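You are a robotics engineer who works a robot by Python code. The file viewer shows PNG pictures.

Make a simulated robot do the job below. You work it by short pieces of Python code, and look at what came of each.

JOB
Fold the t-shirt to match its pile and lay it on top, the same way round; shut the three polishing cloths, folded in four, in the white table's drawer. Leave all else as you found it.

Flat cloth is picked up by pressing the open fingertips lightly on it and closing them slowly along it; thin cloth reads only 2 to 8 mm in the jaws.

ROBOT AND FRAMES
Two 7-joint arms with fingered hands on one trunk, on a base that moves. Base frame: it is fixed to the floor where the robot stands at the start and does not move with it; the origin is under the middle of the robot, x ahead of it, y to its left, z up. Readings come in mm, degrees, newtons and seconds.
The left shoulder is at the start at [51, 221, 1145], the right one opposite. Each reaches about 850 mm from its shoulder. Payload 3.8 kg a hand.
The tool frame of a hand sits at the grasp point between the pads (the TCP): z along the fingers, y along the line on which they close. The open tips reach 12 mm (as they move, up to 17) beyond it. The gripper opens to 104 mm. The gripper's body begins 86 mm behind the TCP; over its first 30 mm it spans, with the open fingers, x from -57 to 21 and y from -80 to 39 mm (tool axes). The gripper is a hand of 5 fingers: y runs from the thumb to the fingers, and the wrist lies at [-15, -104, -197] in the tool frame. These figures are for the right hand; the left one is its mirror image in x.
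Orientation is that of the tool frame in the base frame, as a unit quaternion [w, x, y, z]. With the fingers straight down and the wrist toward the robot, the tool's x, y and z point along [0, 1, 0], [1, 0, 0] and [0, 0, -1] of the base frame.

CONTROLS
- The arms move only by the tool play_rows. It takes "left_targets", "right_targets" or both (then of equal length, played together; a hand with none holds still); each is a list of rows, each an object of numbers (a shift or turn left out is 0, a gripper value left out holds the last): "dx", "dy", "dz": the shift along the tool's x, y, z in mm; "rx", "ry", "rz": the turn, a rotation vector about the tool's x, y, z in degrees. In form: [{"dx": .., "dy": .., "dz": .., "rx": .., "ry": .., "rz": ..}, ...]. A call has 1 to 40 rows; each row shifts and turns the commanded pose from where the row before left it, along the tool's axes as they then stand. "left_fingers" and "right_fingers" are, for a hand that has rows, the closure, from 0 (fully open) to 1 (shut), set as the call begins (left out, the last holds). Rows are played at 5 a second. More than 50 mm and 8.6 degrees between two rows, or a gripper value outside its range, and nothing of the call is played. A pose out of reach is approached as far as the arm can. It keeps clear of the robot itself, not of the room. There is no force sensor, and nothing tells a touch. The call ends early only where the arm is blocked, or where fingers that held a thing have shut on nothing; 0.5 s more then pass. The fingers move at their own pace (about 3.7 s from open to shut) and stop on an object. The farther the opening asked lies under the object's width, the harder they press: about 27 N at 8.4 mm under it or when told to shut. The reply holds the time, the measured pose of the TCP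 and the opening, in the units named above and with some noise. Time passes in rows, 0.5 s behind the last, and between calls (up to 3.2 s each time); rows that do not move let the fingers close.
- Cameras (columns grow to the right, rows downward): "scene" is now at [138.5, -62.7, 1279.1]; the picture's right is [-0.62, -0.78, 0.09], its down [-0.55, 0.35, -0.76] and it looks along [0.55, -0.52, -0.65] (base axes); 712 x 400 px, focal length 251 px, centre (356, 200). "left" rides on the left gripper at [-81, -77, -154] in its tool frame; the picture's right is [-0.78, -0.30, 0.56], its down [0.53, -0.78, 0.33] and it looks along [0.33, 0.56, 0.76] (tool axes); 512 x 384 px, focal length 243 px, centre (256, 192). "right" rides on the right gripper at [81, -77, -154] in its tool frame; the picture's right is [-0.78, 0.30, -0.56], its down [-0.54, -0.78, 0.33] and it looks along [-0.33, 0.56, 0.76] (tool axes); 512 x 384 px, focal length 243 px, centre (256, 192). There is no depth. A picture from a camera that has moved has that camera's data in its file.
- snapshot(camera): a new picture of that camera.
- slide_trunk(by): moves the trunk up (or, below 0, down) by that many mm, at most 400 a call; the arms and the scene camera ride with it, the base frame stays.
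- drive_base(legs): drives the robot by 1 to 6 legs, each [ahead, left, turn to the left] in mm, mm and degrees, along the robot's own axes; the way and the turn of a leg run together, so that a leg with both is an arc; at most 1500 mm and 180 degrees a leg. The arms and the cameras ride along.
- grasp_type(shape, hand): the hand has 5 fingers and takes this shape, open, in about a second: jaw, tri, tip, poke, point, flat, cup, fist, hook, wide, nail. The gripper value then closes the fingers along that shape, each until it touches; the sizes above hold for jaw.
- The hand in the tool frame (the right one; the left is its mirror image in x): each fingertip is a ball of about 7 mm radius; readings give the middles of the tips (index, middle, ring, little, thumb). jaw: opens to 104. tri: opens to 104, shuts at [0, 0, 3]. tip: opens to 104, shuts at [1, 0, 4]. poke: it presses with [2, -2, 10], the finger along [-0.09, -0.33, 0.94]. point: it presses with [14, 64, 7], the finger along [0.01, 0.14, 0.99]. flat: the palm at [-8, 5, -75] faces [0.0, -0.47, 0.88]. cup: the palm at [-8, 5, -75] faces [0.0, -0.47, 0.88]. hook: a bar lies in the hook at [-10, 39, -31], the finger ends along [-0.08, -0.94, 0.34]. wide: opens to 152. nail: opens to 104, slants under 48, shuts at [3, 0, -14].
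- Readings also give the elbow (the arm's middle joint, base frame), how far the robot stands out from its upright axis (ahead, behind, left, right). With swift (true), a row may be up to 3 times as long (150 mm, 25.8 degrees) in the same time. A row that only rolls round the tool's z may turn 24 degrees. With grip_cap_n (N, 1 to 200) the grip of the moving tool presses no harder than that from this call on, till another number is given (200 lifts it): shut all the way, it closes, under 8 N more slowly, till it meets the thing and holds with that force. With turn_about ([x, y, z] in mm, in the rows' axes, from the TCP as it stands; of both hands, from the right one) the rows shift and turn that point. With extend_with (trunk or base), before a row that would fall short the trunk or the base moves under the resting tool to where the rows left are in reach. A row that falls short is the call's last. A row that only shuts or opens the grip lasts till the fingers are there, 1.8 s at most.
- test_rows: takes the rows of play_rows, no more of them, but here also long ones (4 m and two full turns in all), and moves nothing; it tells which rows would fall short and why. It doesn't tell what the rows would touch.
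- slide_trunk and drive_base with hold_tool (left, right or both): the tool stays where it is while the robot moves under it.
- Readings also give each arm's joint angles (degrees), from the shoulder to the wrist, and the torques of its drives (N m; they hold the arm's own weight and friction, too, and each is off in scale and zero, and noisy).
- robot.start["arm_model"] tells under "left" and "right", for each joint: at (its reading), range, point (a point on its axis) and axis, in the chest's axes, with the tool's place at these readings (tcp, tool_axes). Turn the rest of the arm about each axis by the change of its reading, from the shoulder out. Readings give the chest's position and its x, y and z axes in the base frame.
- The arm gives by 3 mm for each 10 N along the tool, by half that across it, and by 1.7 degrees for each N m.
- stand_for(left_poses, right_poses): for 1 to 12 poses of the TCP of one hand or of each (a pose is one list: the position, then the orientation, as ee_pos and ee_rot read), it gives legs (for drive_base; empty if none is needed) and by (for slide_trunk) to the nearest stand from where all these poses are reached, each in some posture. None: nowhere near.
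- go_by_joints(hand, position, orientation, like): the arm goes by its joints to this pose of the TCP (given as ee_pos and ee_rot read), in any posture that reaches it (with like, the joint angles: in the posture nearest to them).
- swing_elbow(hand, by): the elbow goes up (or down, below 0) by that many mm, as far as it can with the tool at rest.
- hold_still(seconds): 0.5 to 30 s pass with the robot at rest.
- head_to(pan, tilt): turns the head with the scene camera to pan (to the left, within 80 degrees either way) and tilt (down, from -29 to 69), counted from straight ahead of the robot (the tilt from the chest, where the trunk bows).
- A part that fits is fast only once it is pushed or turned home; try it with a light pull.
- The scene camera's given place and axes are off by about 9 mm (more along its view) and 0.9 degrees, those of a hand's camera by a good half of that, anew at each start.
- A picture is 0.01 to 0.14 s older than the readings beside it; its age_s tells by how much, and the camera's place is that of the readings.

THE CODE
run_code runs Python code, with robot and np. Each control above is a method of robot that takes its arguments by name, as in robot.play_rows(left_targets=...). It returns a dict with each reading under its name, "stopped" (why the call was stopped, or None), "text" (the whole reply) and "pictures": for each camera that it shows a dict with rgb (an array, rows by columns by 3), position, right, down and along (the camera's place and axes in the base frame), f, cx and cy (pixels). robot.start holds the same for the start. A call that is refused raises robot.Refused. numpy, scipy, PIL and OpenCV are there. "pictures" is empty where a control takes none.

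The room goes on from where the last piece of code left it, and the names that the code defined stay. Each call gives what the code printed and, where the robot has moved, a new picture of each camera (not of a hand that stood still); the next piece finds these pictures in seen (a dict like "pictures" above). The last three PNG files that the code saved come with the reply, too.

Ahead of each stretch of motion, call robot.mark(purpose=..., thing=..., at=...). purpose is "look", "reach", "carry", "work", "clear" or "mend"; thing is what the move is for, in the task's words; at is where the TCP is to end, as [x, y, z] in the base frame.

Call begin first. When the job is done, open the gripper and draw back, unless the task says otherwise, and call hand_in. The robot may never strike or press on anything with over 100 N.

Request:
begin()

```text
The code runs in /workdir/runs/start0.
t: 0.0
left_ee_pos: [588.0, -33.4, 1015.8]
left_ee_rot: [0.001, 0.709, 0.705, 0.001]
left_grip_width: 103.7
left_shape: jaw
left_fingertips: [[-6.7, 57.4, 3.4], [10.8, 58.6, 4.2], [28.4, 60.0, -0.1], [42.7, 57.2, -18.8], [-0.3, -59.2, 1.9]]
left_joint angles: [79.3, 7.7, -54.6, 84.8, 31.8, -99.0, 53.2]
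left_joint torques: [17.23, -2.11, 7.65, 3.23, -0.68, 0.42, -0.12]
left_elbow: [334.0, 236.0, 1065.9]
right_ee_pos: [336.3, -403.5, 851.3]
right_ee_rot: [0.001, 0.708, 0.706, 0.003]
right_grip_width: 103.7
right_shape: jaw
right_fingertips: [[6.7, 57.7, 2.6], [-11.1, 59.1, 4.5], [-28.5, 59.3, -0.5], [-42.6, 57.1, -18.9], [-0.4, -58.9, 1.7]]
right_joint angles: [19.3, 129.1, -54.9, 137.1, 9.9, -12.9, 101.8]
right_joint torques: [4.54, 10.11, 4.18, -0.56, -0.23, -0.17, -0.03]
right_elbow: [35.9, -463.0, 1310.1]
trunk travel left (down, up): [-223.0, 233.0]
robot x, y, heading: [-3.3, -1.6, 0.0]
stands out: [660.0, 320.0, 310.0, 530.0]
chest position: [11.7, -0.2, 1150.3]
chest axes: [[0.9897, 0.0, -0.1435], [0.0, 1.0, 0.0001], [0.1435, -0.0001, 0.9897]]
head pan, tilt: [-39.1, 34.2]
at 0 s; pictures: scene, right, left
```

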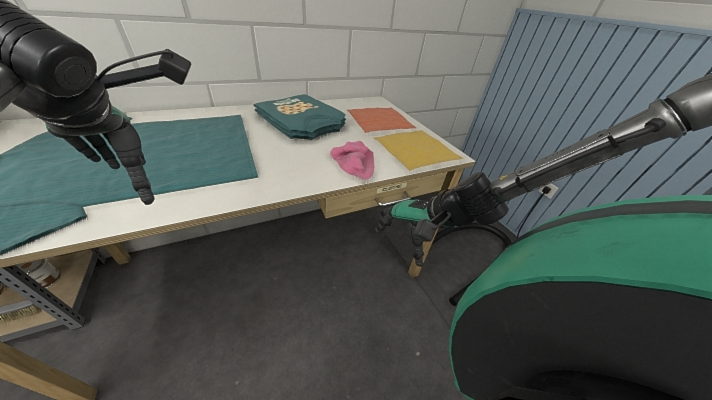

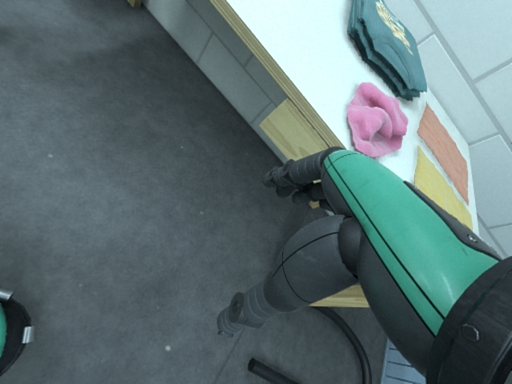

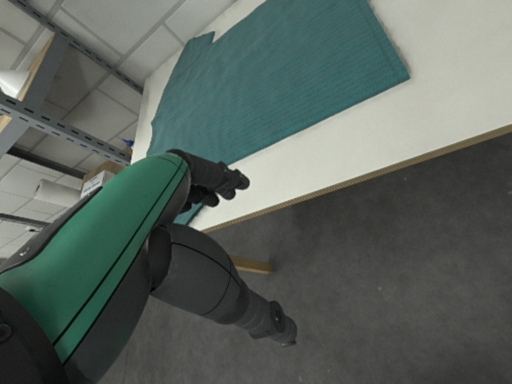

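```python
from PIL import Image
import json
s=robot.start
print(s.keys())
for k,p in s['pictures'].items():
    print(k,{kk:(vv if kk!='rgb' else vv.shape) for kk,vv in p.items()})
print(s['arm_model'])
im=Image.fromarray(s['pictures']['scene']['rgb'])
im.resize((1424*1,800),Image.LANCZOS).save('a.png')
im.crop((230,80,490,240)).resize((1560,960),Image.LANCZOS).save('b.png')
print([m for m in dir(robot) if not m.startswith('_')])
```

```text
dict_keys(['stopped', 'text', 't', 'left_ee_pos', 'left_ee_rot', 'left_grip_width', 'left_shape', 'left_fingertips', 'left_joint angles', 'left_joint torques', 'left_elbow', 'right_ee_pos', 'right_ee_rot', 'right_grip_width', 'right_shape', 'right_fingertips', 'right_joint angles', 'right_joint torques', 'right_elbow', 'trunk travel left (down, up)', 'robot x, y, heading', 'stands out', 'chest position', 'chest axes', 'head pan, tilt', 'pictures', 'arm_model'])
scene {'position': array([ 138.5,  -62.7, 1279.1]), 'right': array([-0.6246, -0.7757,  0.0905]), 'down': array([-0.5502,  0.3548, -0.7559]), 'along': array([ 0.5543, -0.5219, -0.6484]), 'f': 251.4, 'cx': 356.0, 'cy': 200.0, 'age_s': 0.05, 'rgb': (400, 712, 3)}
right {'position': array([ 258.9, -321.6, 1004.9]), 'right': array([ 0.2912, -0.7777,  0.557 ]), 'down': array([-0.7769, -0.532 , -0.3367]), 'along': array([ 0.5582, -0.3347, -0.7592]), 'f': 242.8, 'cx': 256.0, 'cy': 192.0, 'age_s': 0.029, 'rgb': (384, 512, 3)}
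left {'position': array([ 510.2, -114.5, 1169. ]), 'right': array([-0.2993, -0.7748, -0.5568]), 'down': array([-0.7734,  0.5388, -0.3341]), 'along': array([ 0.5589,  0.3307, -0.7605]), 'f': 242.8, 'cx': 256.0, 'cy': 192.0, 'age_s': 0.051, 'rgb': (384, 512, 3)}
{'left': {'at': [79.33, 7.66, -54.64, 84.83, 31.85, -98.97, 53.19], 'range': [[-66.0, 170.0], [-23.0, 147.0], [-147.0, 147.0], [2.0, 144.0], [-164.0, 164.0], [-115.0, 115.0], [-172.0, 172.0]], 'point': [[39.7, 152.2, 0.2], [39.7, 221.2, 0.2], [125.0, 232.9, -15.9], [330.5, 236.3, -37.1], [390.2, 159.1, 11.7], [457.2, -17.7, 129.8], [496.4, -17.9, 91.2]], 'axis': [[0.0, -1.0, 0.0001], [0.1849, 0.0001, 0.9828], [-0.974, -0.1333, 0.1833], [-0.075, -0.5736, -0.8157], [-0.3008, 0.7929, -0.5299], [-0.5653, -0.5958, -0.5705], [-0.7118, 0.0028, 0.7024]], 'slides': [False, False, False, False, False, False, False], 'tcp': [589.2, -33.2, -50.1], 'tool_axes': [[0.005, 1.0, 0.0011], [0.9893, -0.0051, 0.1457], [0.1457, 0.0003, -0.9893]]}, 'right': {'at': [19.25, 129.06, -54.88, 137.1, 9.93, -12.85, 101.79], 'range': [[-66.0, 170.0], [-23.0, 147.0], [-147.0, 147.0], [2.0, 144.0], [-164.0, 164.0], [-115.0, 115.0], [-172.0, 172.0]], 'point': [[39.7, -152.0, 0.2], [39.7, -221.0, 0.3], [21.5, -289.0, 52.4], [1.3, -462.9, 161.9], [83.1, -466.9, 90.0], [231.3, -418.3, -69.4], [270.6, -418.3, -108.0]], 'axis': [[0.0, -1.0, 0.0001], [-0.944, 0.0, -0.3299], [-0.2079, -0.7764, 0.595], [0.6248, 0.3626, 0.6915], [0.6646, 0.2179, -0.7148], [0.6861, 0.2009, 0.6992], [0.7138, 0.0, -0.7004]], 'slides': [False, False, False, False, False, False, False], 'tcp': [364.0, -403.2, -249.0], 'tool_axes': [[0.0025, 1.0, 0.0025], [0.9889, -0.0028, 0.1485], [0.1485, 0.0021, -0.9889]]}}
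['Refused', 'start']
at 0 s; pictures: a.png, b.png
```

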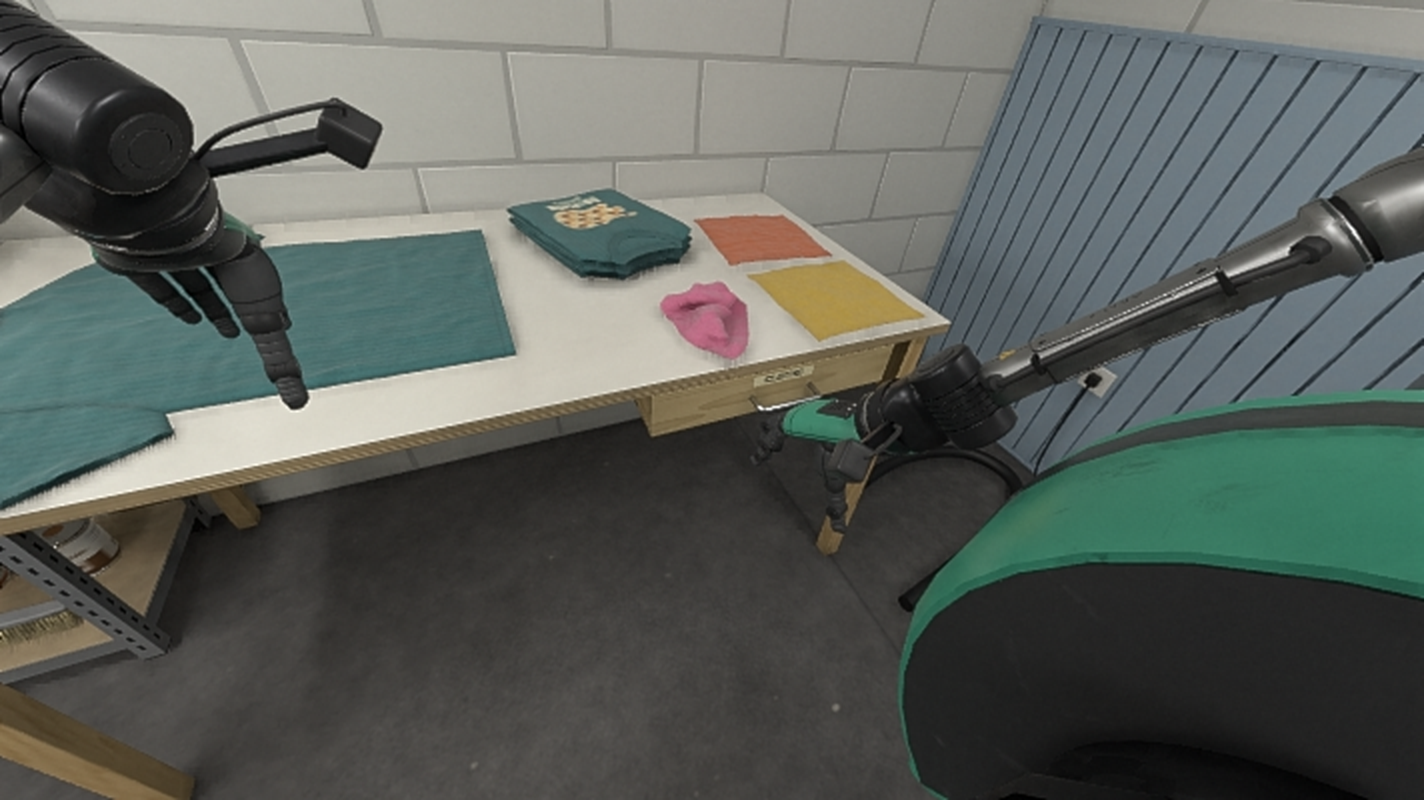

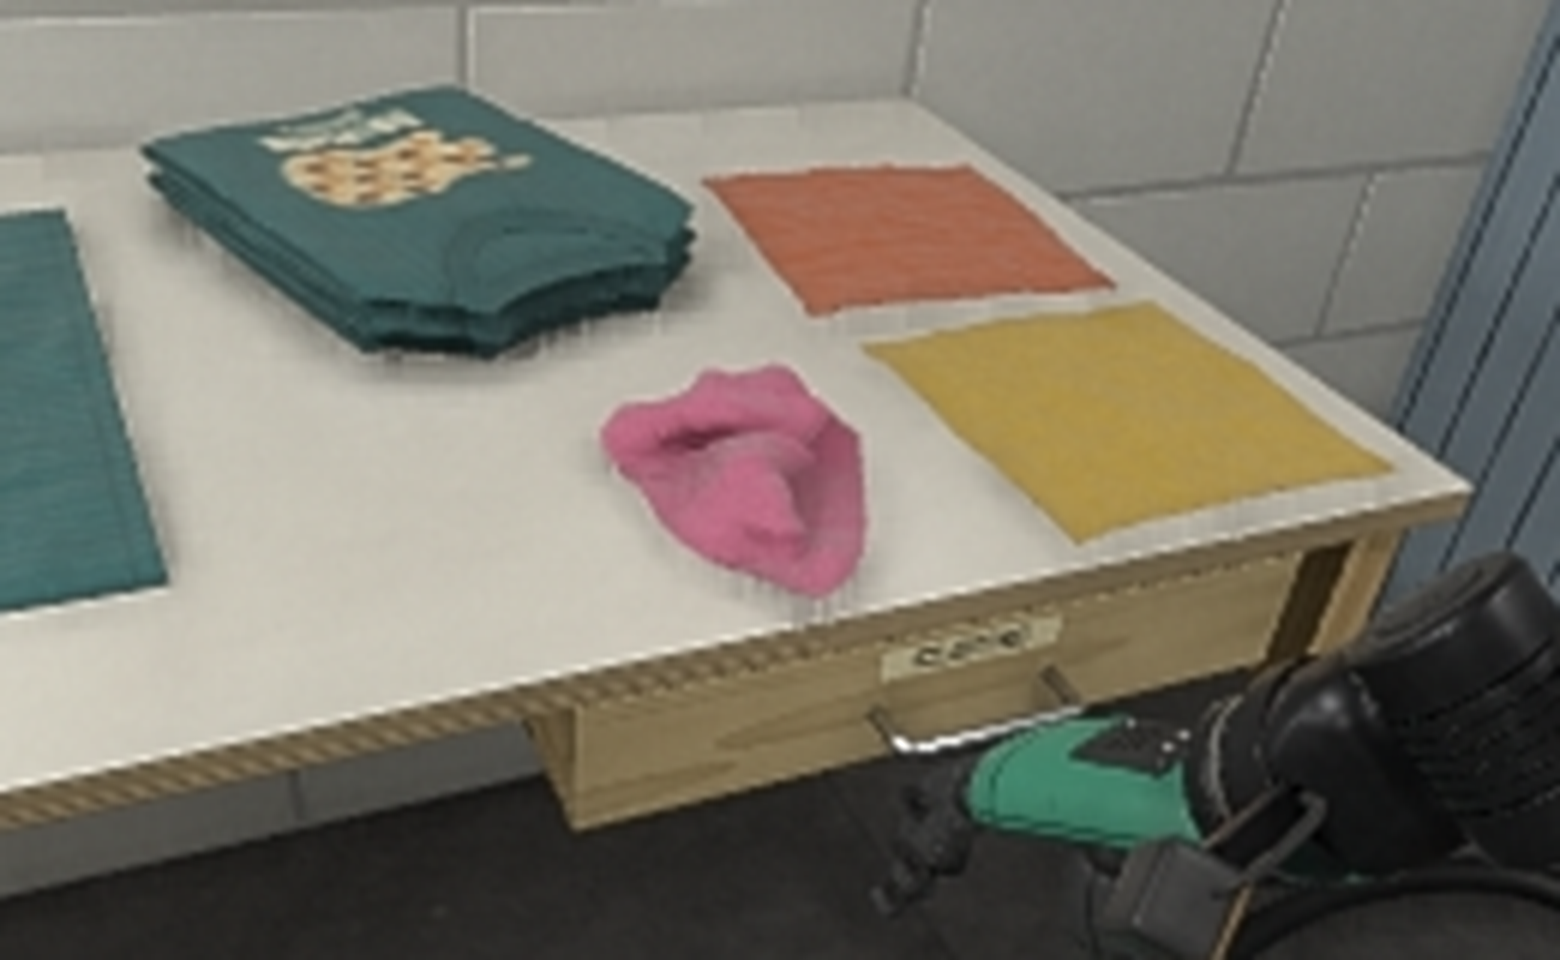

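```python
import cv2
from PIL import ImageDraw
from scipy.spatial.transform import Rotation as Rot
np.set_printoptions(precision=1,suppress=True)
def ray(p,u,v):
    d=np.array(p['along'])+np.array(p['right'])*(u-p['cx'])/p['f']+np.array(p['down'])*(v-p['cy'])/p['f']
    return np.array(p['position'],float),d/np.linalg.norm(d)
def onz(p,u,v,z):
    o,d=ray(p,u,v); return o+d*(z-o[2])/d[2]
def tri(*obs):
    A=np.zeros((3,3));b=np.zeros(3);R=[]
    for p,u,v in obs:
        o,d=ray(p,u,v);M=np.eye(3)-np.outer(d,d);A+=M;b+=M@o;R.append((o,M))
    x=np.linalg.solve(A,b);return x,[round(float(np.linalg.norm(M@(x-o))),1) for o,M in R]
def proj(p,X):
    X=np.asarray(X,float)-np.array(p['position']);z=X@np.array(p['along'])
    return np.stack([p['cx']+p['f']*(X@np.array(p['right']))/z,p['cy']+p['f']*(X@np.array(p['down']))/z],-1)
def zoom(p,box,name,k=4,step=10):
    im=Image.fromarray(p['rgb']).crop(box);im=im.resize((im.width*k,im.height*k),Image.BICUBIC);d=ImageDraw.Draw(im)
    for u in range((box[0]//step+1)*step,box[2],step):
        x=(u-box[0]+.5)*k;d.line([x,0,x,8],fill='red')
        if u%(2*step)==0:d.text((x+2,8),str(u),fill='red')
    for v in range((box[1]//step+1)*step,box[3],step):
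        y=(v-box[1]+.5)*k;d.line([0,y,8,y],fill='red')
        if v%(2*step)==0:d.text((10,y-4),str(v),fill='red')
    im.save(name)
P0=s['pictures']
print(tri((P0['scene'],258,177.5),(P0['left'],410,78)))
print(tri((P0['scene'],87,217),(P0['left'],204,205)))
zoom(P0['right'],(240,0,512,260),'a.png',4)
zoom(P0['left'],(100,0,512,260),'b.png',3)
```

```text
(array([ 775.5, -258.1,  819. ]), [7.1, 7.1])
(array([770.6, 118.6, 863.5]), [9.1, 9.1])
at 0 s; pictures: a.png, b.png
```

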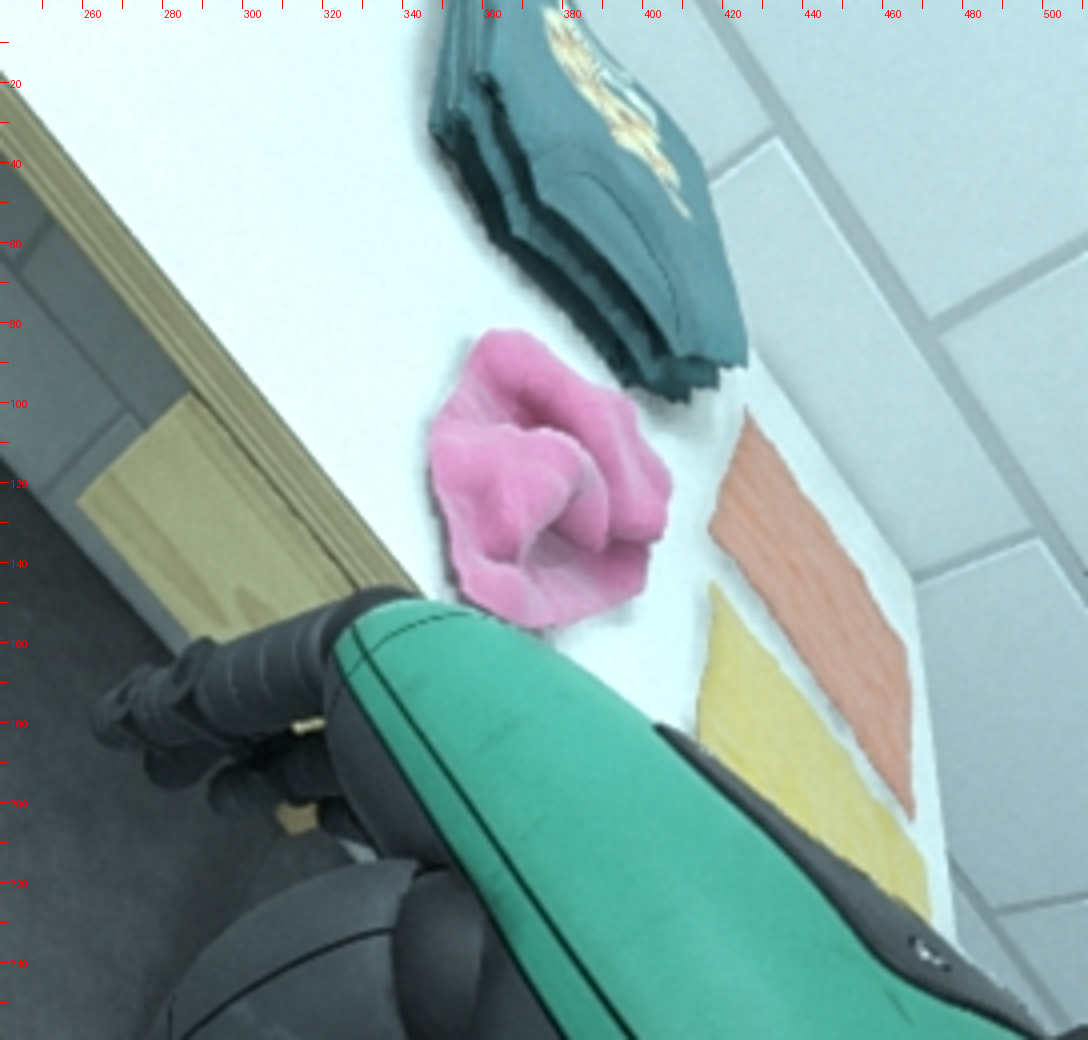

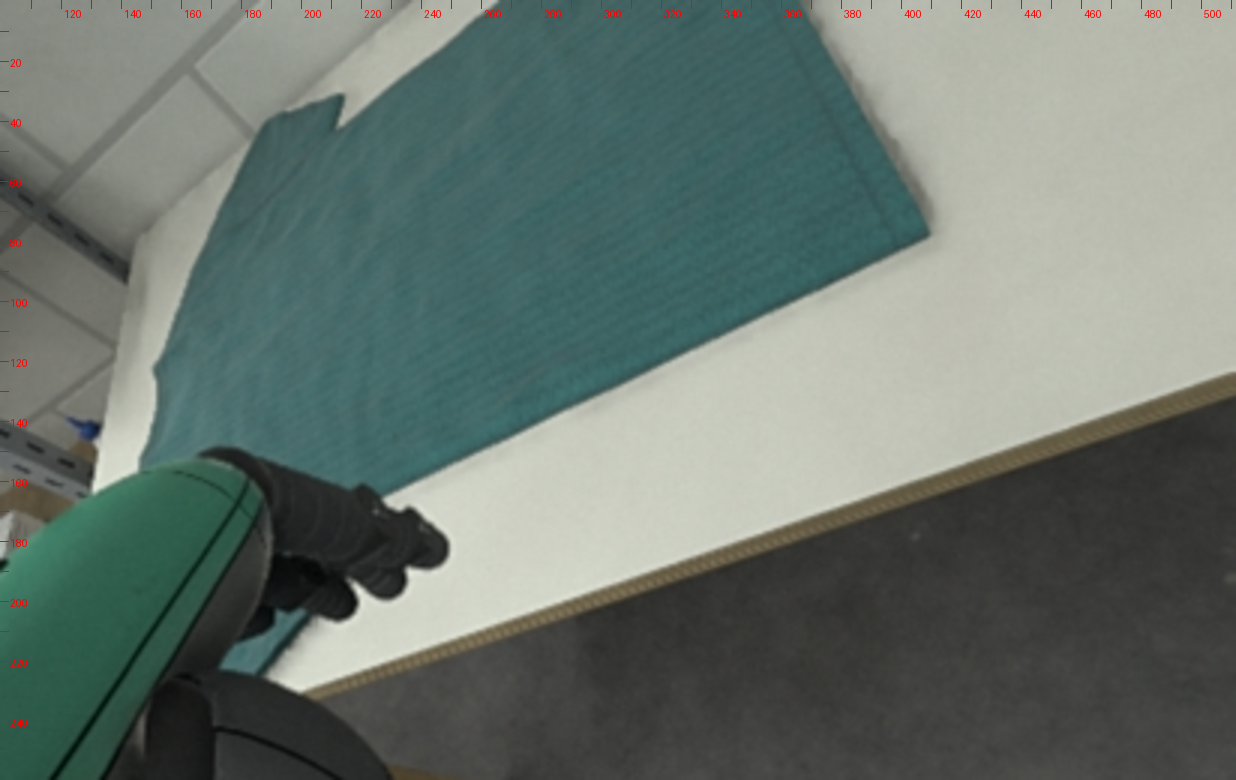

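```python
print(tri((P0['scene'],348,110),(P0['right'],426,101)))
print(tri((P0['scene'],365.5,132.5),(P0['right'],416.5,131)))
print(tri((P0['scene'],374,138),(P0['right'],417,145)))
print(tri((P0['scene'],416,128),(P0['right'],468,204)))
print(tri((P0['scene'],326,218),(P0['right'],258.5,124.5)))
robot.mark(purpose='look',thing='t-shirt',at=s['left_ee_pos'])
r=robot.head_to(pan=12,tilt=30)
print(r['text'])
```

```text
(array([1103.9, -855.9,  805.7]), [10.7, 10.7])
(array([ 872.2, -774. ,  802.9]), [10.2, 10.2])
(array([ 816.4, -773. ,  801.6]), [9.3, 9.3])
(array([ 767.1, -985.5,  816.3]), [11.4, 11.4])
(array([ 654.2, -417.8,  662.6]), [6.2, 6.2])
t: 1.6
left_ee_pos: [588.0, -33.4, 1015.8]
left_ee_rot: [0.001, 0.709, 0.705, 0.001]
left_grip_width: 103.7
left_shape: jaw
left_fingertips: [[-6.7, 57.4, 3.4], [10.8, 58.6, 4.2], [28.4, 60.0, -0.1], [42.7, 57.2, -18.8], [-0.3, -59.2, 1.9]]
left_joint angles: [79.3, 7.7, -54.6, 84.8, 31.8, -99.0, 53.2]
left_joint torques: [16.82, -2.31, 7.38, 4.27, -0.69, 0.48, -0.12]
left_elbow: [334.0, 236.0, 1065.9]
right_ee_pos: [336.2, -403.5, 851.3]
right_ee_rot: [0.001, 0.708, 0.706, 0.003]
right_grip_width: 103.7
right_shape: jaw
right_fingertips: [[6.7, 57.7, 2.6], [-11.1, 59.1, 4.5], [-28.5, 59.3, -0.5], [-42.6, 57.1, -18.9], [-0.4, -58.9, 1.7]]
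right_joint angles: [19.3, 129.1, -54.9, 137.1, 9.9, -12.9, 101.8]
right_joint torques: [4.49, 9.99, 4.3, -0.67, -0.23, -0.16, -0.04]
right_elbow: [35.9, -463.0, 1310.1]
trunk travel left (down, up): [-223.0, 233.0]
robot x, y, heading: [-3.3, -1.6, 0.0]
stands out: [660.0, 320.0, 310.0, 530.0]
chest position: [11.7, -0.2, 1150.3]
chest axes: [[0.9897, 0.0, -0.1435], [0.0, 1.0, 0.0001], [0.1435, -0.0001, 0.9897]]
head pan, tilt: [12.0, 29.9]
at 2 s; pictures: scene
```

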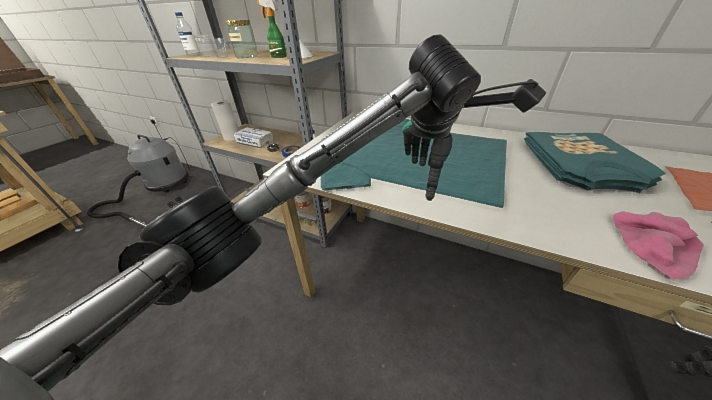

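```python
P1=seen['scene']
def topdown(p,xr,yr,z,name=None,sc=1.0,grid=100):
    # image: up = +x, left = +y
    xs=np.arange(xr[1],xr[0],-1/sc);ys=np.arange(yr[1],yr[0],-1/sc)
    X,Y=np.meshgrid(xs,ys,indexing='ij')
    uv=proj(p,np.stack([X,Y,np.full_like(X,z)],-1)).astype(np.float32)
    dep=(np.stack([X,Y,np.full_like(X,z)],-1)-p['position'])@np.array(p['along'])
    uv[dep<=0]=-10
    im=Image.fromarray(cv2.remap(p['rgb'],uv[...,0],uv[...,1],cv2.INTER_CUBIC));d=ImageDraw.Draw(im)
    if grid:
        for x in range(int(np.ceil(xr[0]/grid))*grid,int(xr[1]),grid):
            for y in range(int(np.ceil(yr[0]/grid))*grid,int(yr[1]),grid):
                a=(yr[1]-y)*sc;b=(xr[1]-x)*sc;d.line([a-3,b,a+3,b],fill='red');d.line([a,b-3,a,b+3],fill='red')
            d.text((2,(xr[1]-x)*sc-5),str(x),fill='yellow')
        for y in range(int(np.ceil(yr[0]/grid))*grid,int(yr[1]),grid):
            d.text(((yr[1]-y)*sc-10,2),str(y),fill='yellow')
    if name: im.save(name)
    return im
topdown(P0['scene'],(400,1600),(-1250,700),810,'a.png',.8)
topdown(P1,(400,1600),(-1250,700),810,'b.png',.8)
topdown(P0['left'],(400,1600),(-1250,700),810,'c.png',.8)
print(P1['position'],P1['right'],P1['down'],P1['along'])
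```

```text
[ 161.8   20.9 1283.3] [ 0.2 -1.  -0. ] [-0.6 -0.1 -0.8] [ 0.8  0.2 -0.6]
at 2 s; pictures: a.png, b.png, c.png
```

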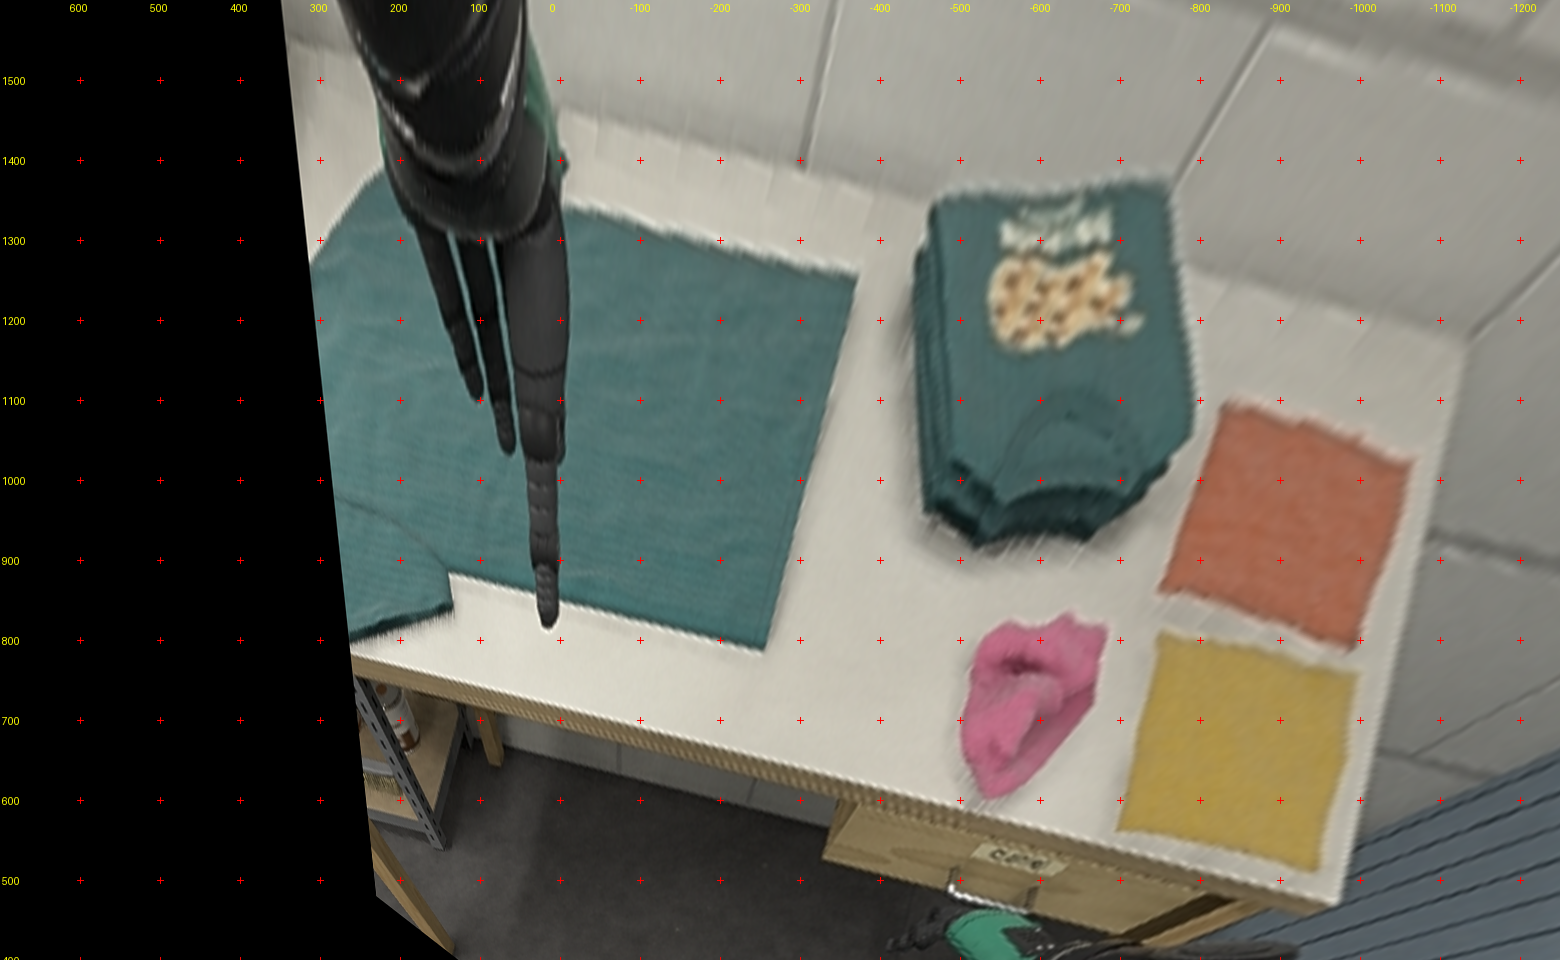

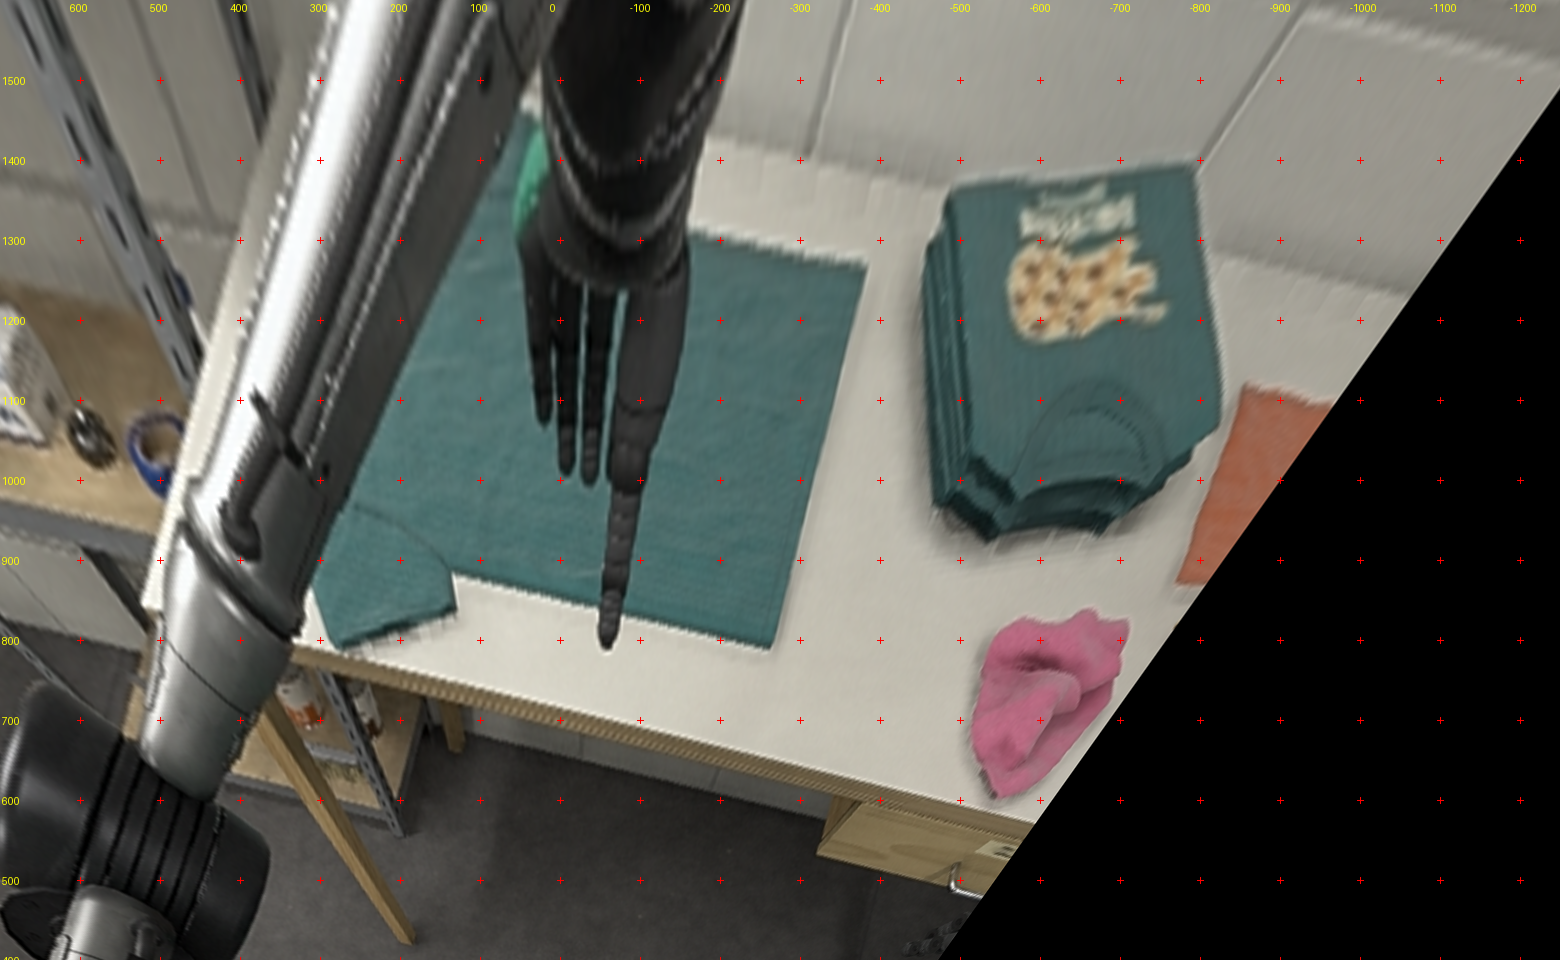

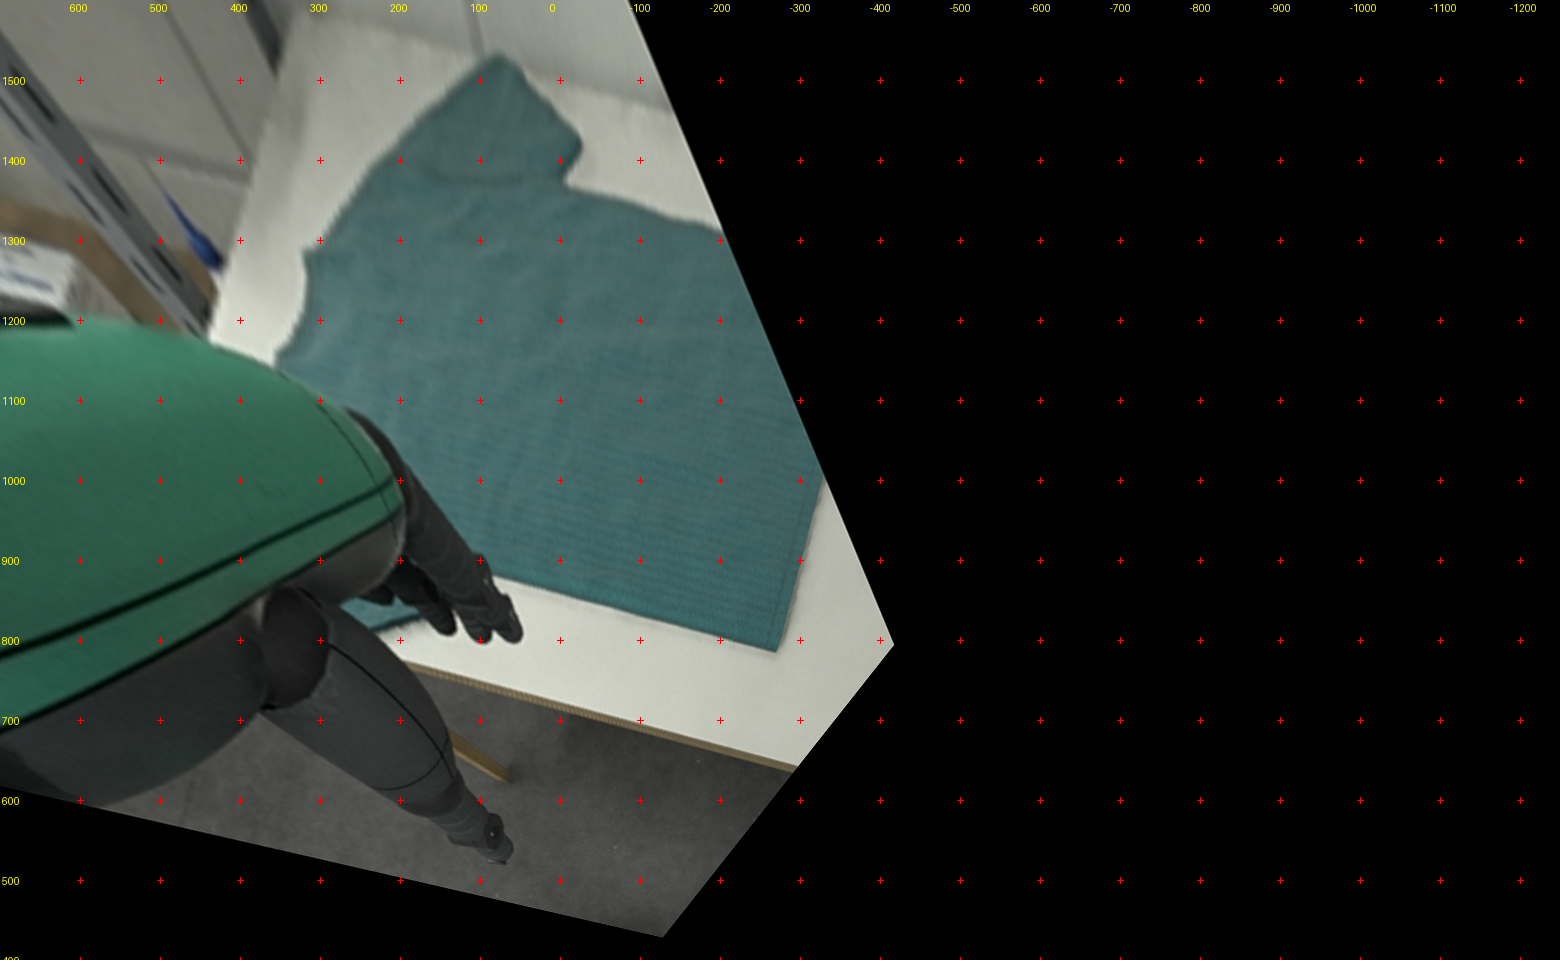

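```python
robot.mark(purpose='look',thing='floor before the white table',at=s['left_ee_pos'])
r=robot.head_to(pan=-10,tilt=69)
def quat(R):
    q=Rot.from_matrix(R).as_quat();return [float(q[3]),float(q[0]),float(q[1]),float(q[2])]
def mat(q): return Rot.from_quat([q[1],q[2],q[3],q[0]]).as_matrix()
R0=np.array([[0,1,0],[1,0,0],[0,0,-1.]]).T
def Rz(a): return Rot.from_euler('z',a,degrees=True).as_matrix()
def Ry(a): return Rot.from_euler('y',a,degrees=True).as_matrix()
def Rx(a): return Rot.from_euler('x',a,degrees=True).as_matrix()
for x in (700,900,1100,1300):
  for tilt in (0,25):
    q=quat(Ry(-tilt)@R0)
    try:
        a=robot.stand_for(left_poses=[[x,220,820]+q],right_poses=[[x,-220,820]+q])
        print(x,tilt,{k:v for k,v in a.items() if k in('legs','by','text')})
    except Exception as e: print(x,tilt,e)
```

```text
700 0 {'text': 'legs: [[75.0, 0.0, 0.0]]\nby: 0.0', 'legs': [[75.0, 0.0, 0.0]], 'by': 0.0}
700 25 {'text': 'legs: []\nby: -100.0', 'legs': [], 'by': -100.0}
900 0 {'text': 'legs: [[225.0, 0.0, 0.0]]\nby: -100.0', 'legs': [[225.0, 0.0, 0.0]], 'by': -100.0}
900 25 {'text': 'legs: [[150.0, 0.0, 0.0]]\nby: -100.0', 'legs': [[150.0, 0.0, 0.0]], 'by': -100.0}
1100 0 {'text': 'legs: [[375.0, 0.0, 0.0]]\nby: -200.0', 'legs': [[375.0, 0.0, 0.0]], 'by': -200.0}
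1100 25 {'text': 'legs: [[300.0, 0.0, 0.0]]\nby: -200.0', 'legs': [[300.0, 0.0, 0.0]], 'by': -200.0}
1300 0 {'text': 'legs: [[675.0, 75.0, 0.0]]\nby: -100.0', 'legs': [[675.0, 75.0, 0.0]], 'by': -100.0}
1300 25 {'text': 'legs: [[600.0, 0.0, 0.0]]\nby: -100.0', 'legs': [[600.0, 0.0, 0.0]], 'by': -100.0}
at 3 s; pictures: scene
```

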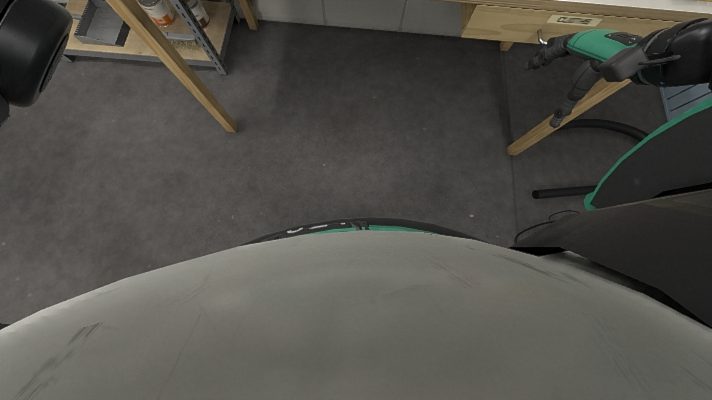

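```python
P2=seen['scene'];print(P2['position'],P2['along']*100)
for z in (100,200,300,400,600,800,1000,1100): print(z,onz(P2,365,218,z),onz(P2,365,226,z),onz(P2,365,231,z),onz(P2,250,243,z),onz(P2,490,243,z))
for z in (0,100,200,300,400): print(z,onz(P0['right'],30,335,z),onz(P0['right'],8,330,z))
print('legs',onz(P2,232,131,0),onz(P2,513,155,0),onz(P2,253,28,0),onz(P2,505,50,0),'hose',onz(P2,533,194,20),onz(P2,570,122,20))
zoom(P2,(230,190,520,270),'a.png',5)
t=robot.test_rows(left_targets=[dict(dy=300,dz=150)])
print(t)
```

```text
[ 114.5  -10.6 1232.6] [ 22.2  -6.3 -97.3]
100 [ 283.  -109.6  100. ] [ 247.  -103.1  100. ] [224.8 -99.  100. ] [257.9 410.4 100. ] [  77.1 -645.7  100. ]
200 [ 268.1 -100.8  200. ] [235.3 -94.9 200. ] [215.  -91.2 200. ] [245.2 373.2 200. ] [  80.4 -589.6  200. ]
300 [253.2 -92.1 300. ] [223.6 -86.7 300. ] [205.3 -83.4 300. ] [232.5 336.1 300. ] [  83.7 -533.5  300. ]
400 [238.4 -83.4 400. ] [211.9 -78.6 400. ] [195.6 -75.6 400. ] [219.9 298.9 400. ] [  87.  -477.5  400. ]
600 [208.6 -65.9 600. ] [188.5 -62.2 600. ] [176.1 -60.  600. ] [194.6 224.5 600. ] [  93.6 -365.3  600. ]
800 [178.9 -48.4 800. ] [165.1 -45.9 800. ] [156.6 -44.4 800. ] [169.3 150.2 800. ] [ 100.2 -253.2  800. ]
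1000 [ 149.1  -30.9 1000. ] [ 141.7  -29.6 1000. ] [ 137.1  -28.8 1000. ] [ 143.9   75.9 1000. ] [ 106.8 -141.  1000. ]
1100 [ 134.2  -22.2 1100. ] [ 130.   -21.4 1100. ] [ 127.4  -21.  1100. ] [ 131.3   38.7 1100. ] [ 110.1  -85.  1100. ]
0 [ 142.9 -270.     0. ] [ 139.3 -217.6    0. ]
100 [ 154.4 -275.1  100. ] [ 151.2 -227.9  100. ]
200 [ 166.  -280.2  200. ] [ 163.1 -238.3  200. ]
300 [ 177.5 -285.4  300. ] [ 175.  -248.6  300. ]
400 [ 189.1 -290.5  400. ] [ 186.9 -259.   400. ]
legs [875.4 496.4   0. ] [ 501.  -960.5    0. ] [1529.3  334.7    0. ] [ 1155.3 -1123.5     0. ] hose [ 274.  -980.3   20. ] [  630.5 -1319.2    20. ]
{'stopped': None, 'text': 'left hand would fall short: row 1 (row 1: the arm is stretched; short by 175.0 mm and 0.0 degrees; no clear posture reaches the last pose from here; it does with the base 200.0 mm ahead and 0.0 to the left and the trunk moved by -150.0; with extend_with the robot looks for a place from which the rows are in reach)\nleft fingertips at the last pose, as now bent (base frame): [[946.0, -41.0, 864.0], [947.0, -24.0, 863.0], [948.0, -7.0, 867.0], [945.0, 8.0, 886.0], [829.0, -34.0, 865.0]]', 'left hand would fall short': 'row 1 (row 1: the arm is stretched; short by 175.0 mm and 0.0 degrees; no clear posture reaches the last pose from here; it does with the base 200.0 mm ahead and 0.0 to the left and the trunk moved by -150.0; with extend_with the robot looks for a place from which the rows are in reach)', 'left fingertips at the last pose, as now bent (base frame)': [[946.0, -41.0, 864.0], [947.0, -24.0, 863.0], [948.0, -7.0, 867.0], [945.0, 8.0, 886.0], [829.0, -34.0, 865.0]], 'pictures': {}}
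at 3 s; pictures: scene, a.png
```

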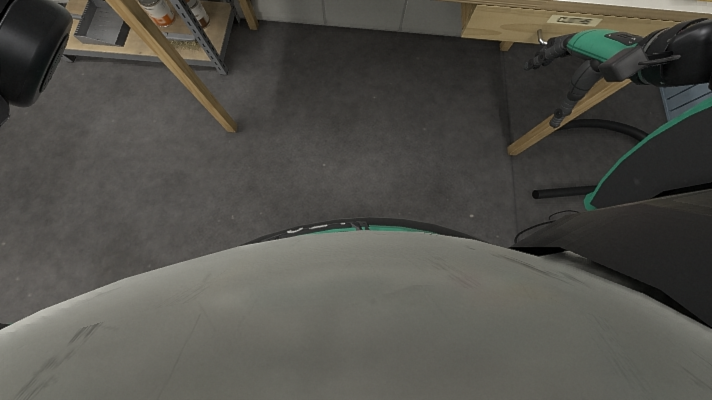

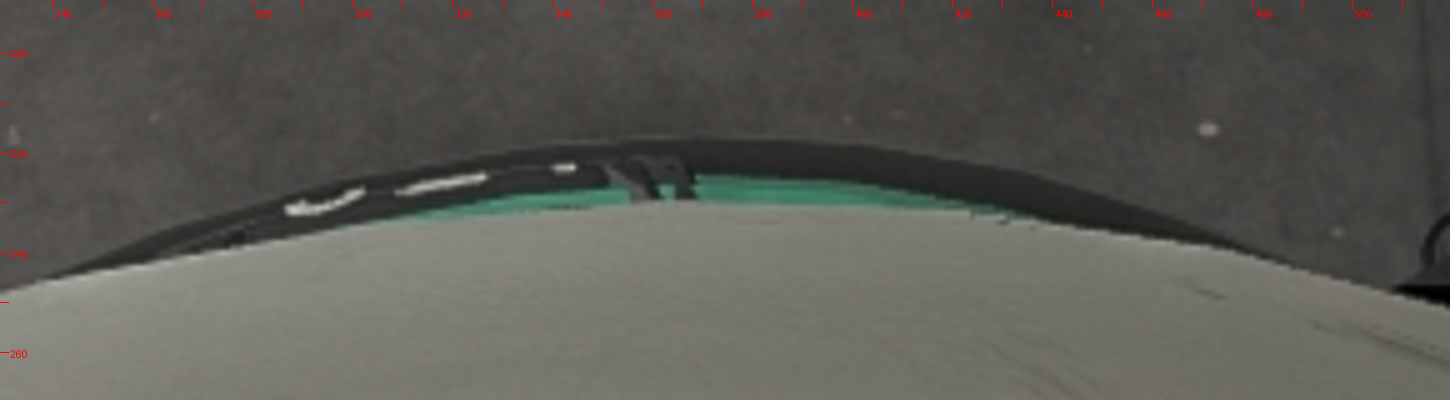

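```python
from scipy.spatial.transform import Slerp, RotationSpline
from scipy.interpolate import PchipInterpolator, CubicSpline
TH=-14.3; TO=np.array([695*np.cos(np.radians(TH)),695*np.sin(np.radians(TH)),0])
def T2B(p): return Rz(TH)@np.asarray(p,float)+TO
def B2T(p): return Rz(-TH)@(np.asarray(p,float)-TO)
def picT(p):
    q=dict(p);q['position']=B2T(p['position'])
    for k in('right','down','along'):q[k]=Rz(-TH)@np.array(p[k])
    return q
def ori(yaw=0,tilt=0,roll=0):
    # yaw: heading of thumb->fingers; tilt>0: fingertips point toward that heading; roll about heading axis
    return Rz(yaw)@Rx(roll)@Ry(-tilt)@R0
last=r; cmd={}
def meas(h,r=None):
    r=r or last
    return B2T(r[h+'_ee_pos']),Rz(-TH)@mat(r[h+'_ee_rot'])
def sync(hs=('left','right')):
    for h in hs: cmd[h]=meas(h)
sync()
def base():
    x,y,a=last['robot x, y, heading'];p=B2T([x,y,0]);return np.array([p[0],p[1],a-TH])
def rows_of(start,poses):
    p,R=start;out=[]
    for q,S in poses:
        d=R.T@(q-p);w=np.degrees(Rot.from_matrix(R.T@S).as_rotvec())
        out.append(dict(dx=float(d[0]),dy=float(d[1]),dz=float(d[2]),rx=float(w[0]),ry=float(w[1]),rz=float(w[2])));p,R=q,S
    return out
def ease(n,a=0.25):
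    t=(np.arange(2000)+.5)/2000;v=np.minimum(1,np.minimum(t,1-t)/a+0.15);c=np.cumsum(v);c/=c[-1]
    return np.interp(np.arange(1,n+1)/n,np.r_[0,np.arange(1,2001)/2000],np.r_[0,c])
def plan(wps,v=40,w=7.5,n=None):
    # wps: {hand:[(p,R),...]} same count; returns {hand:poses}
    W={h:[cmd[h]]+[(np.array(p,float),R) for p,R in l] for h,l in wps.items()}
    m=len(next(iter(W.values())));seg=np.full(m-1,1e-3)
    for h,l in W.items():
        for i in range(m-1):
            seg[i]=max(seg[i],np.linalg.norm(l[i+1][0]-l[i][0])/v,np.degrees(Rot.from_matrix(l[i][1].T@l[i+1][1]).magnitude())/w)
    k=np.r_[0,np.cumsum(seg)];k/=k[-1]
    n=n or max(2,int(np.ceil(seg.sum()*1.28)))
    while True:
        t=np.clip(ease(n),0,1);out={};ok=True
        for h,l in W.items():
            P=PchipInterpolator(k,np.array([a for a,b in l]))(t);S=Slerp(k,Rot.from_matrix(np.array([b for a,b in l])))(t).as_matrix()
            out[h]=list(zip(P,S))
            for q in rows_of(cmd[h],out[h]):
                if np.linalg.norm([q['dx'],q['dy'],q['dz']])>49 or np.linalg.norm([q['rx'],q['ry'],q['rz']])>8.5: ok=False
        if ok: return out
        n+=1
def show(r=None):
    r=r or last
    print('t',r['t'],'stopped',r['stopped'],'base',base(),'chest',B2T(r['chest position']),'bow %.1f'%np.degrees(np.arcsin(-r['chest axes'][0][2])),r['trunk travel left (down, up)'],'out',r['stands out'])
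    for h in('left','right'):
        p,R=meas(h,r);print(h,p,'err',p-cmd[h][0],'%.1fdeg'%np.degrees(Rot.from_matrix(R.T@cmd[h][1]).magnitude()),'w',r[h+'_grip_width'],'q',r[h+'_joint angles'],'tq',r[h+'_joint torques'],'elb',B2T(r[h+'_elbow']))
def test(pl):
    for i in range(0,1):
        t=robot.test_rows(**{h+'_targets':rows_of(cmd[h],l[:40]) for h,l in pl.items()})
        print([l for l in t['text'].split('\n') if 'fingertips' not in l])
def play(pl,fing=None,quiet=False,**kw):
    global last
    n=len(next(iter(pl.values())))
    for i in range(0,n,40):
        a={h+'_targets':rows_of(cmd[h],l[i:i+40]) for h,l in pl.items()}
        for h,f in (fing or {}).items(): a[h+'_fingers']=float(f)
        last=robot.play_rows(**a,**kw)
        for h,l in pl.items(): cmd[h]=l[i:i+40][-1]
        if last['stopped']:
            print('STOPPED',last['text'][:700]);show();sync(pl.keys());return False
    if not quiet: show()
    return True
def go(wps,fing=None,v=40,w=7.5,n=None,quiet=False,**kw): return play(plan(wps,v,w,n),fing,quiet,**kw)
def mark(purpose,thing,p): robot.mark(purpose=purpose,thing=thing,at=[float(x) for x in T2B(p)])
CAM={'right':([81,-77,-154],[-0.78,0.30,-0.56],[-0.54,-0.78,0.33],[-0.33,0.56,0.76]),'left':([-81,-77,-154],[-0.78,-0.30,0.56],[0.53,-0.78,0.33],[0.33,0.56,0.76])}
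def camat(h,p,R):
    c=CAM[h];return dict(position=np.array(p)+R@c[0],right=R@c[1],down=R@c[2],along=R@c[3],f=242.8,cx=256,cy=192)
for pos in ([300,-330,980],[380,-300,980]):
 for yaw,tilt in((60,30),(75,20),(75,35),(90,20),(90,35)):
    c=camat('right',pos,ori(yaw,tilt));print(pos,yaw,tilt,proj(c,[[130,0,1000],[130,0,800],[130,0,600],[200,0,400]]).round().tolist())
show()
```

```text
[300, -330, 980] 60 30 [[28.0, -51.0], [-14.0, 106.0], [-40.0, 204.0], [-6.0, 270.0]]
[300, -330, 980] 75 20 [[133.0, -29.0], [90.0, 94.0], [65.0, 168.0], [79.0, 225.0]]
[300, -330, 980] 75 35 [[113.0, 24.0], [59.0, 135.0], [18.0, 218.0], [28.0, 287.0]]
[300, -330, 980] 90 20 [[198.0, 17.0], [148.0, 113.0], [115.0, 174.0], [116.0, 229.0]]
[300, -330, 980] 90 35 [[172.0, 65.0], [119.0, 153.0], [78.0, 222.0], [74.0, 289.0]]
[380, -300, 980] 60 30 [[-127.0, -149.0], [-134.0, 85.0], [-138.0, 210.0], [-72.0, 286.0]]
[380, -300, 980] 75 20 [[45.0, -91.0], [21.0, 72.0], [8.0, 161.0], [37.0, 225.0]]
[380, -300, 980] 75 35 [[34.0, -30.0], [-17.0, 113.0], [-53.0, 213.0], [-28.0, 293.0]]
[380, -300, 980] 90 20 [[142.0, -27.0], [99.0, 90.0], [73.0, 162.0], [82.0, 223.0]]
[380, -300, 980] 90 35 [[120.0, 27.0], [68.0, 132.0], [28.0, 211.0], [31.0, 285.0]]
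t 3.0 stopped None base [-697.8   -2.4   14.3] chest [-683.6    2.7 1150.3] bow 8.3 [-223.0, 233.0] out [660.0, 320.0, 310.0, 530.0]
left [-117.   112.9 1015.8] err [0. 0. 0.] 0.0deg w 103.7 q [79.3, 7.7, -54.6, 84.8, 31.8, -99.0, 53.2] tq [17.02, -2.14, 7.62, 3.95, -0.71, 0.47, -0.14] elb [-429.6  311.2 1065.9]
right [-269.6 -308.   851.3] err [0. 0. 0.] 0.0deg w 103.7 q [19.3, 129.1, -54.9, 137.1, 9.9, -12.9, 101.8] tq [4.43, 9.85, 4.16, -0.83, -0.22, -0.18, -0.02] elb [-545.9 -439.8 1310.1]
at 3 s; pictures: none, as the robot has not moved
```

```python
pl=plan({'left':[(B2T([450,300,1080]),ori(14.3))],'right':[(B2T([310,-310,1070]),ori(14.3+72,25))]})
test(pl);print(len(pl['left']))
mark('look','own trunk, to stand near the white table',pl['right'][-1][0])
play(pl)
last=robot.slide_trunk(by=-100);sync();show()
```

```text
['every row is in reach']
13
t 6.1 stopped None base [-697.8   -2.4   14.3] chest [-683.5    2.8 1150. ] bow 8.3 [-223.0, 233.0] out [520.0, 320.0, 580.0, 540.0]
left [-333.4  401.1 1080.2] err [-0.3 -0.7  0.2] 0.4deg w 103.7 q [57.8, 76.7, -20.9, 125.9, 75.1, -91.1, 39.5] tq [9.61, 5.45, 7.42, 0.16, -0.35, 0.49, -0.21] elb [-695.   519.  1114.9]
right [-318.1 -223.6 1069.6] err [-0.   0.2 -0.4] 0.2deg w 103.7 q [49.7, 130.5, -50.3, 123.6, 0.4, 66.6, 83.3] tq [2.32, 7.4, 5.75, -2.3, 1.04, 0.04, -0.02] elb [-629.4 -455.9 1285.9]
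t 7.8 stopped None base [-697.8   -2.4   14.3] chest [-644.5   12.9 1041.1] bow 16.5 [-123.0, 333.0] out [520.0, 320.0, 580.0, 540.0]
left [-334.3  401.9  981.8] err [0. 0. 0.] 0.0deg w 103.7 q [48.6, 83.4, 0.6, 131.8, 82.2, -90.8, 41.3] tq [7.52, 7.03, 6.8, -2.02, -0.63, 0.64, -0.05] elb [-691.5  528.1 1017.1]
right [-319.1 -223.4  971.3] err [0. 0. 0.] 0.0deg w 103.7 q [56.0, 143.6, -52.6, 128.2, 8.9, 71.8, 74.7] tq [0.7, 6.76, 4.89, -2.99, 0.91, 0.18, -0.07] elb [-626.8 -408.8 1211.8]
at 8 s; pictures: scene, right, left
```

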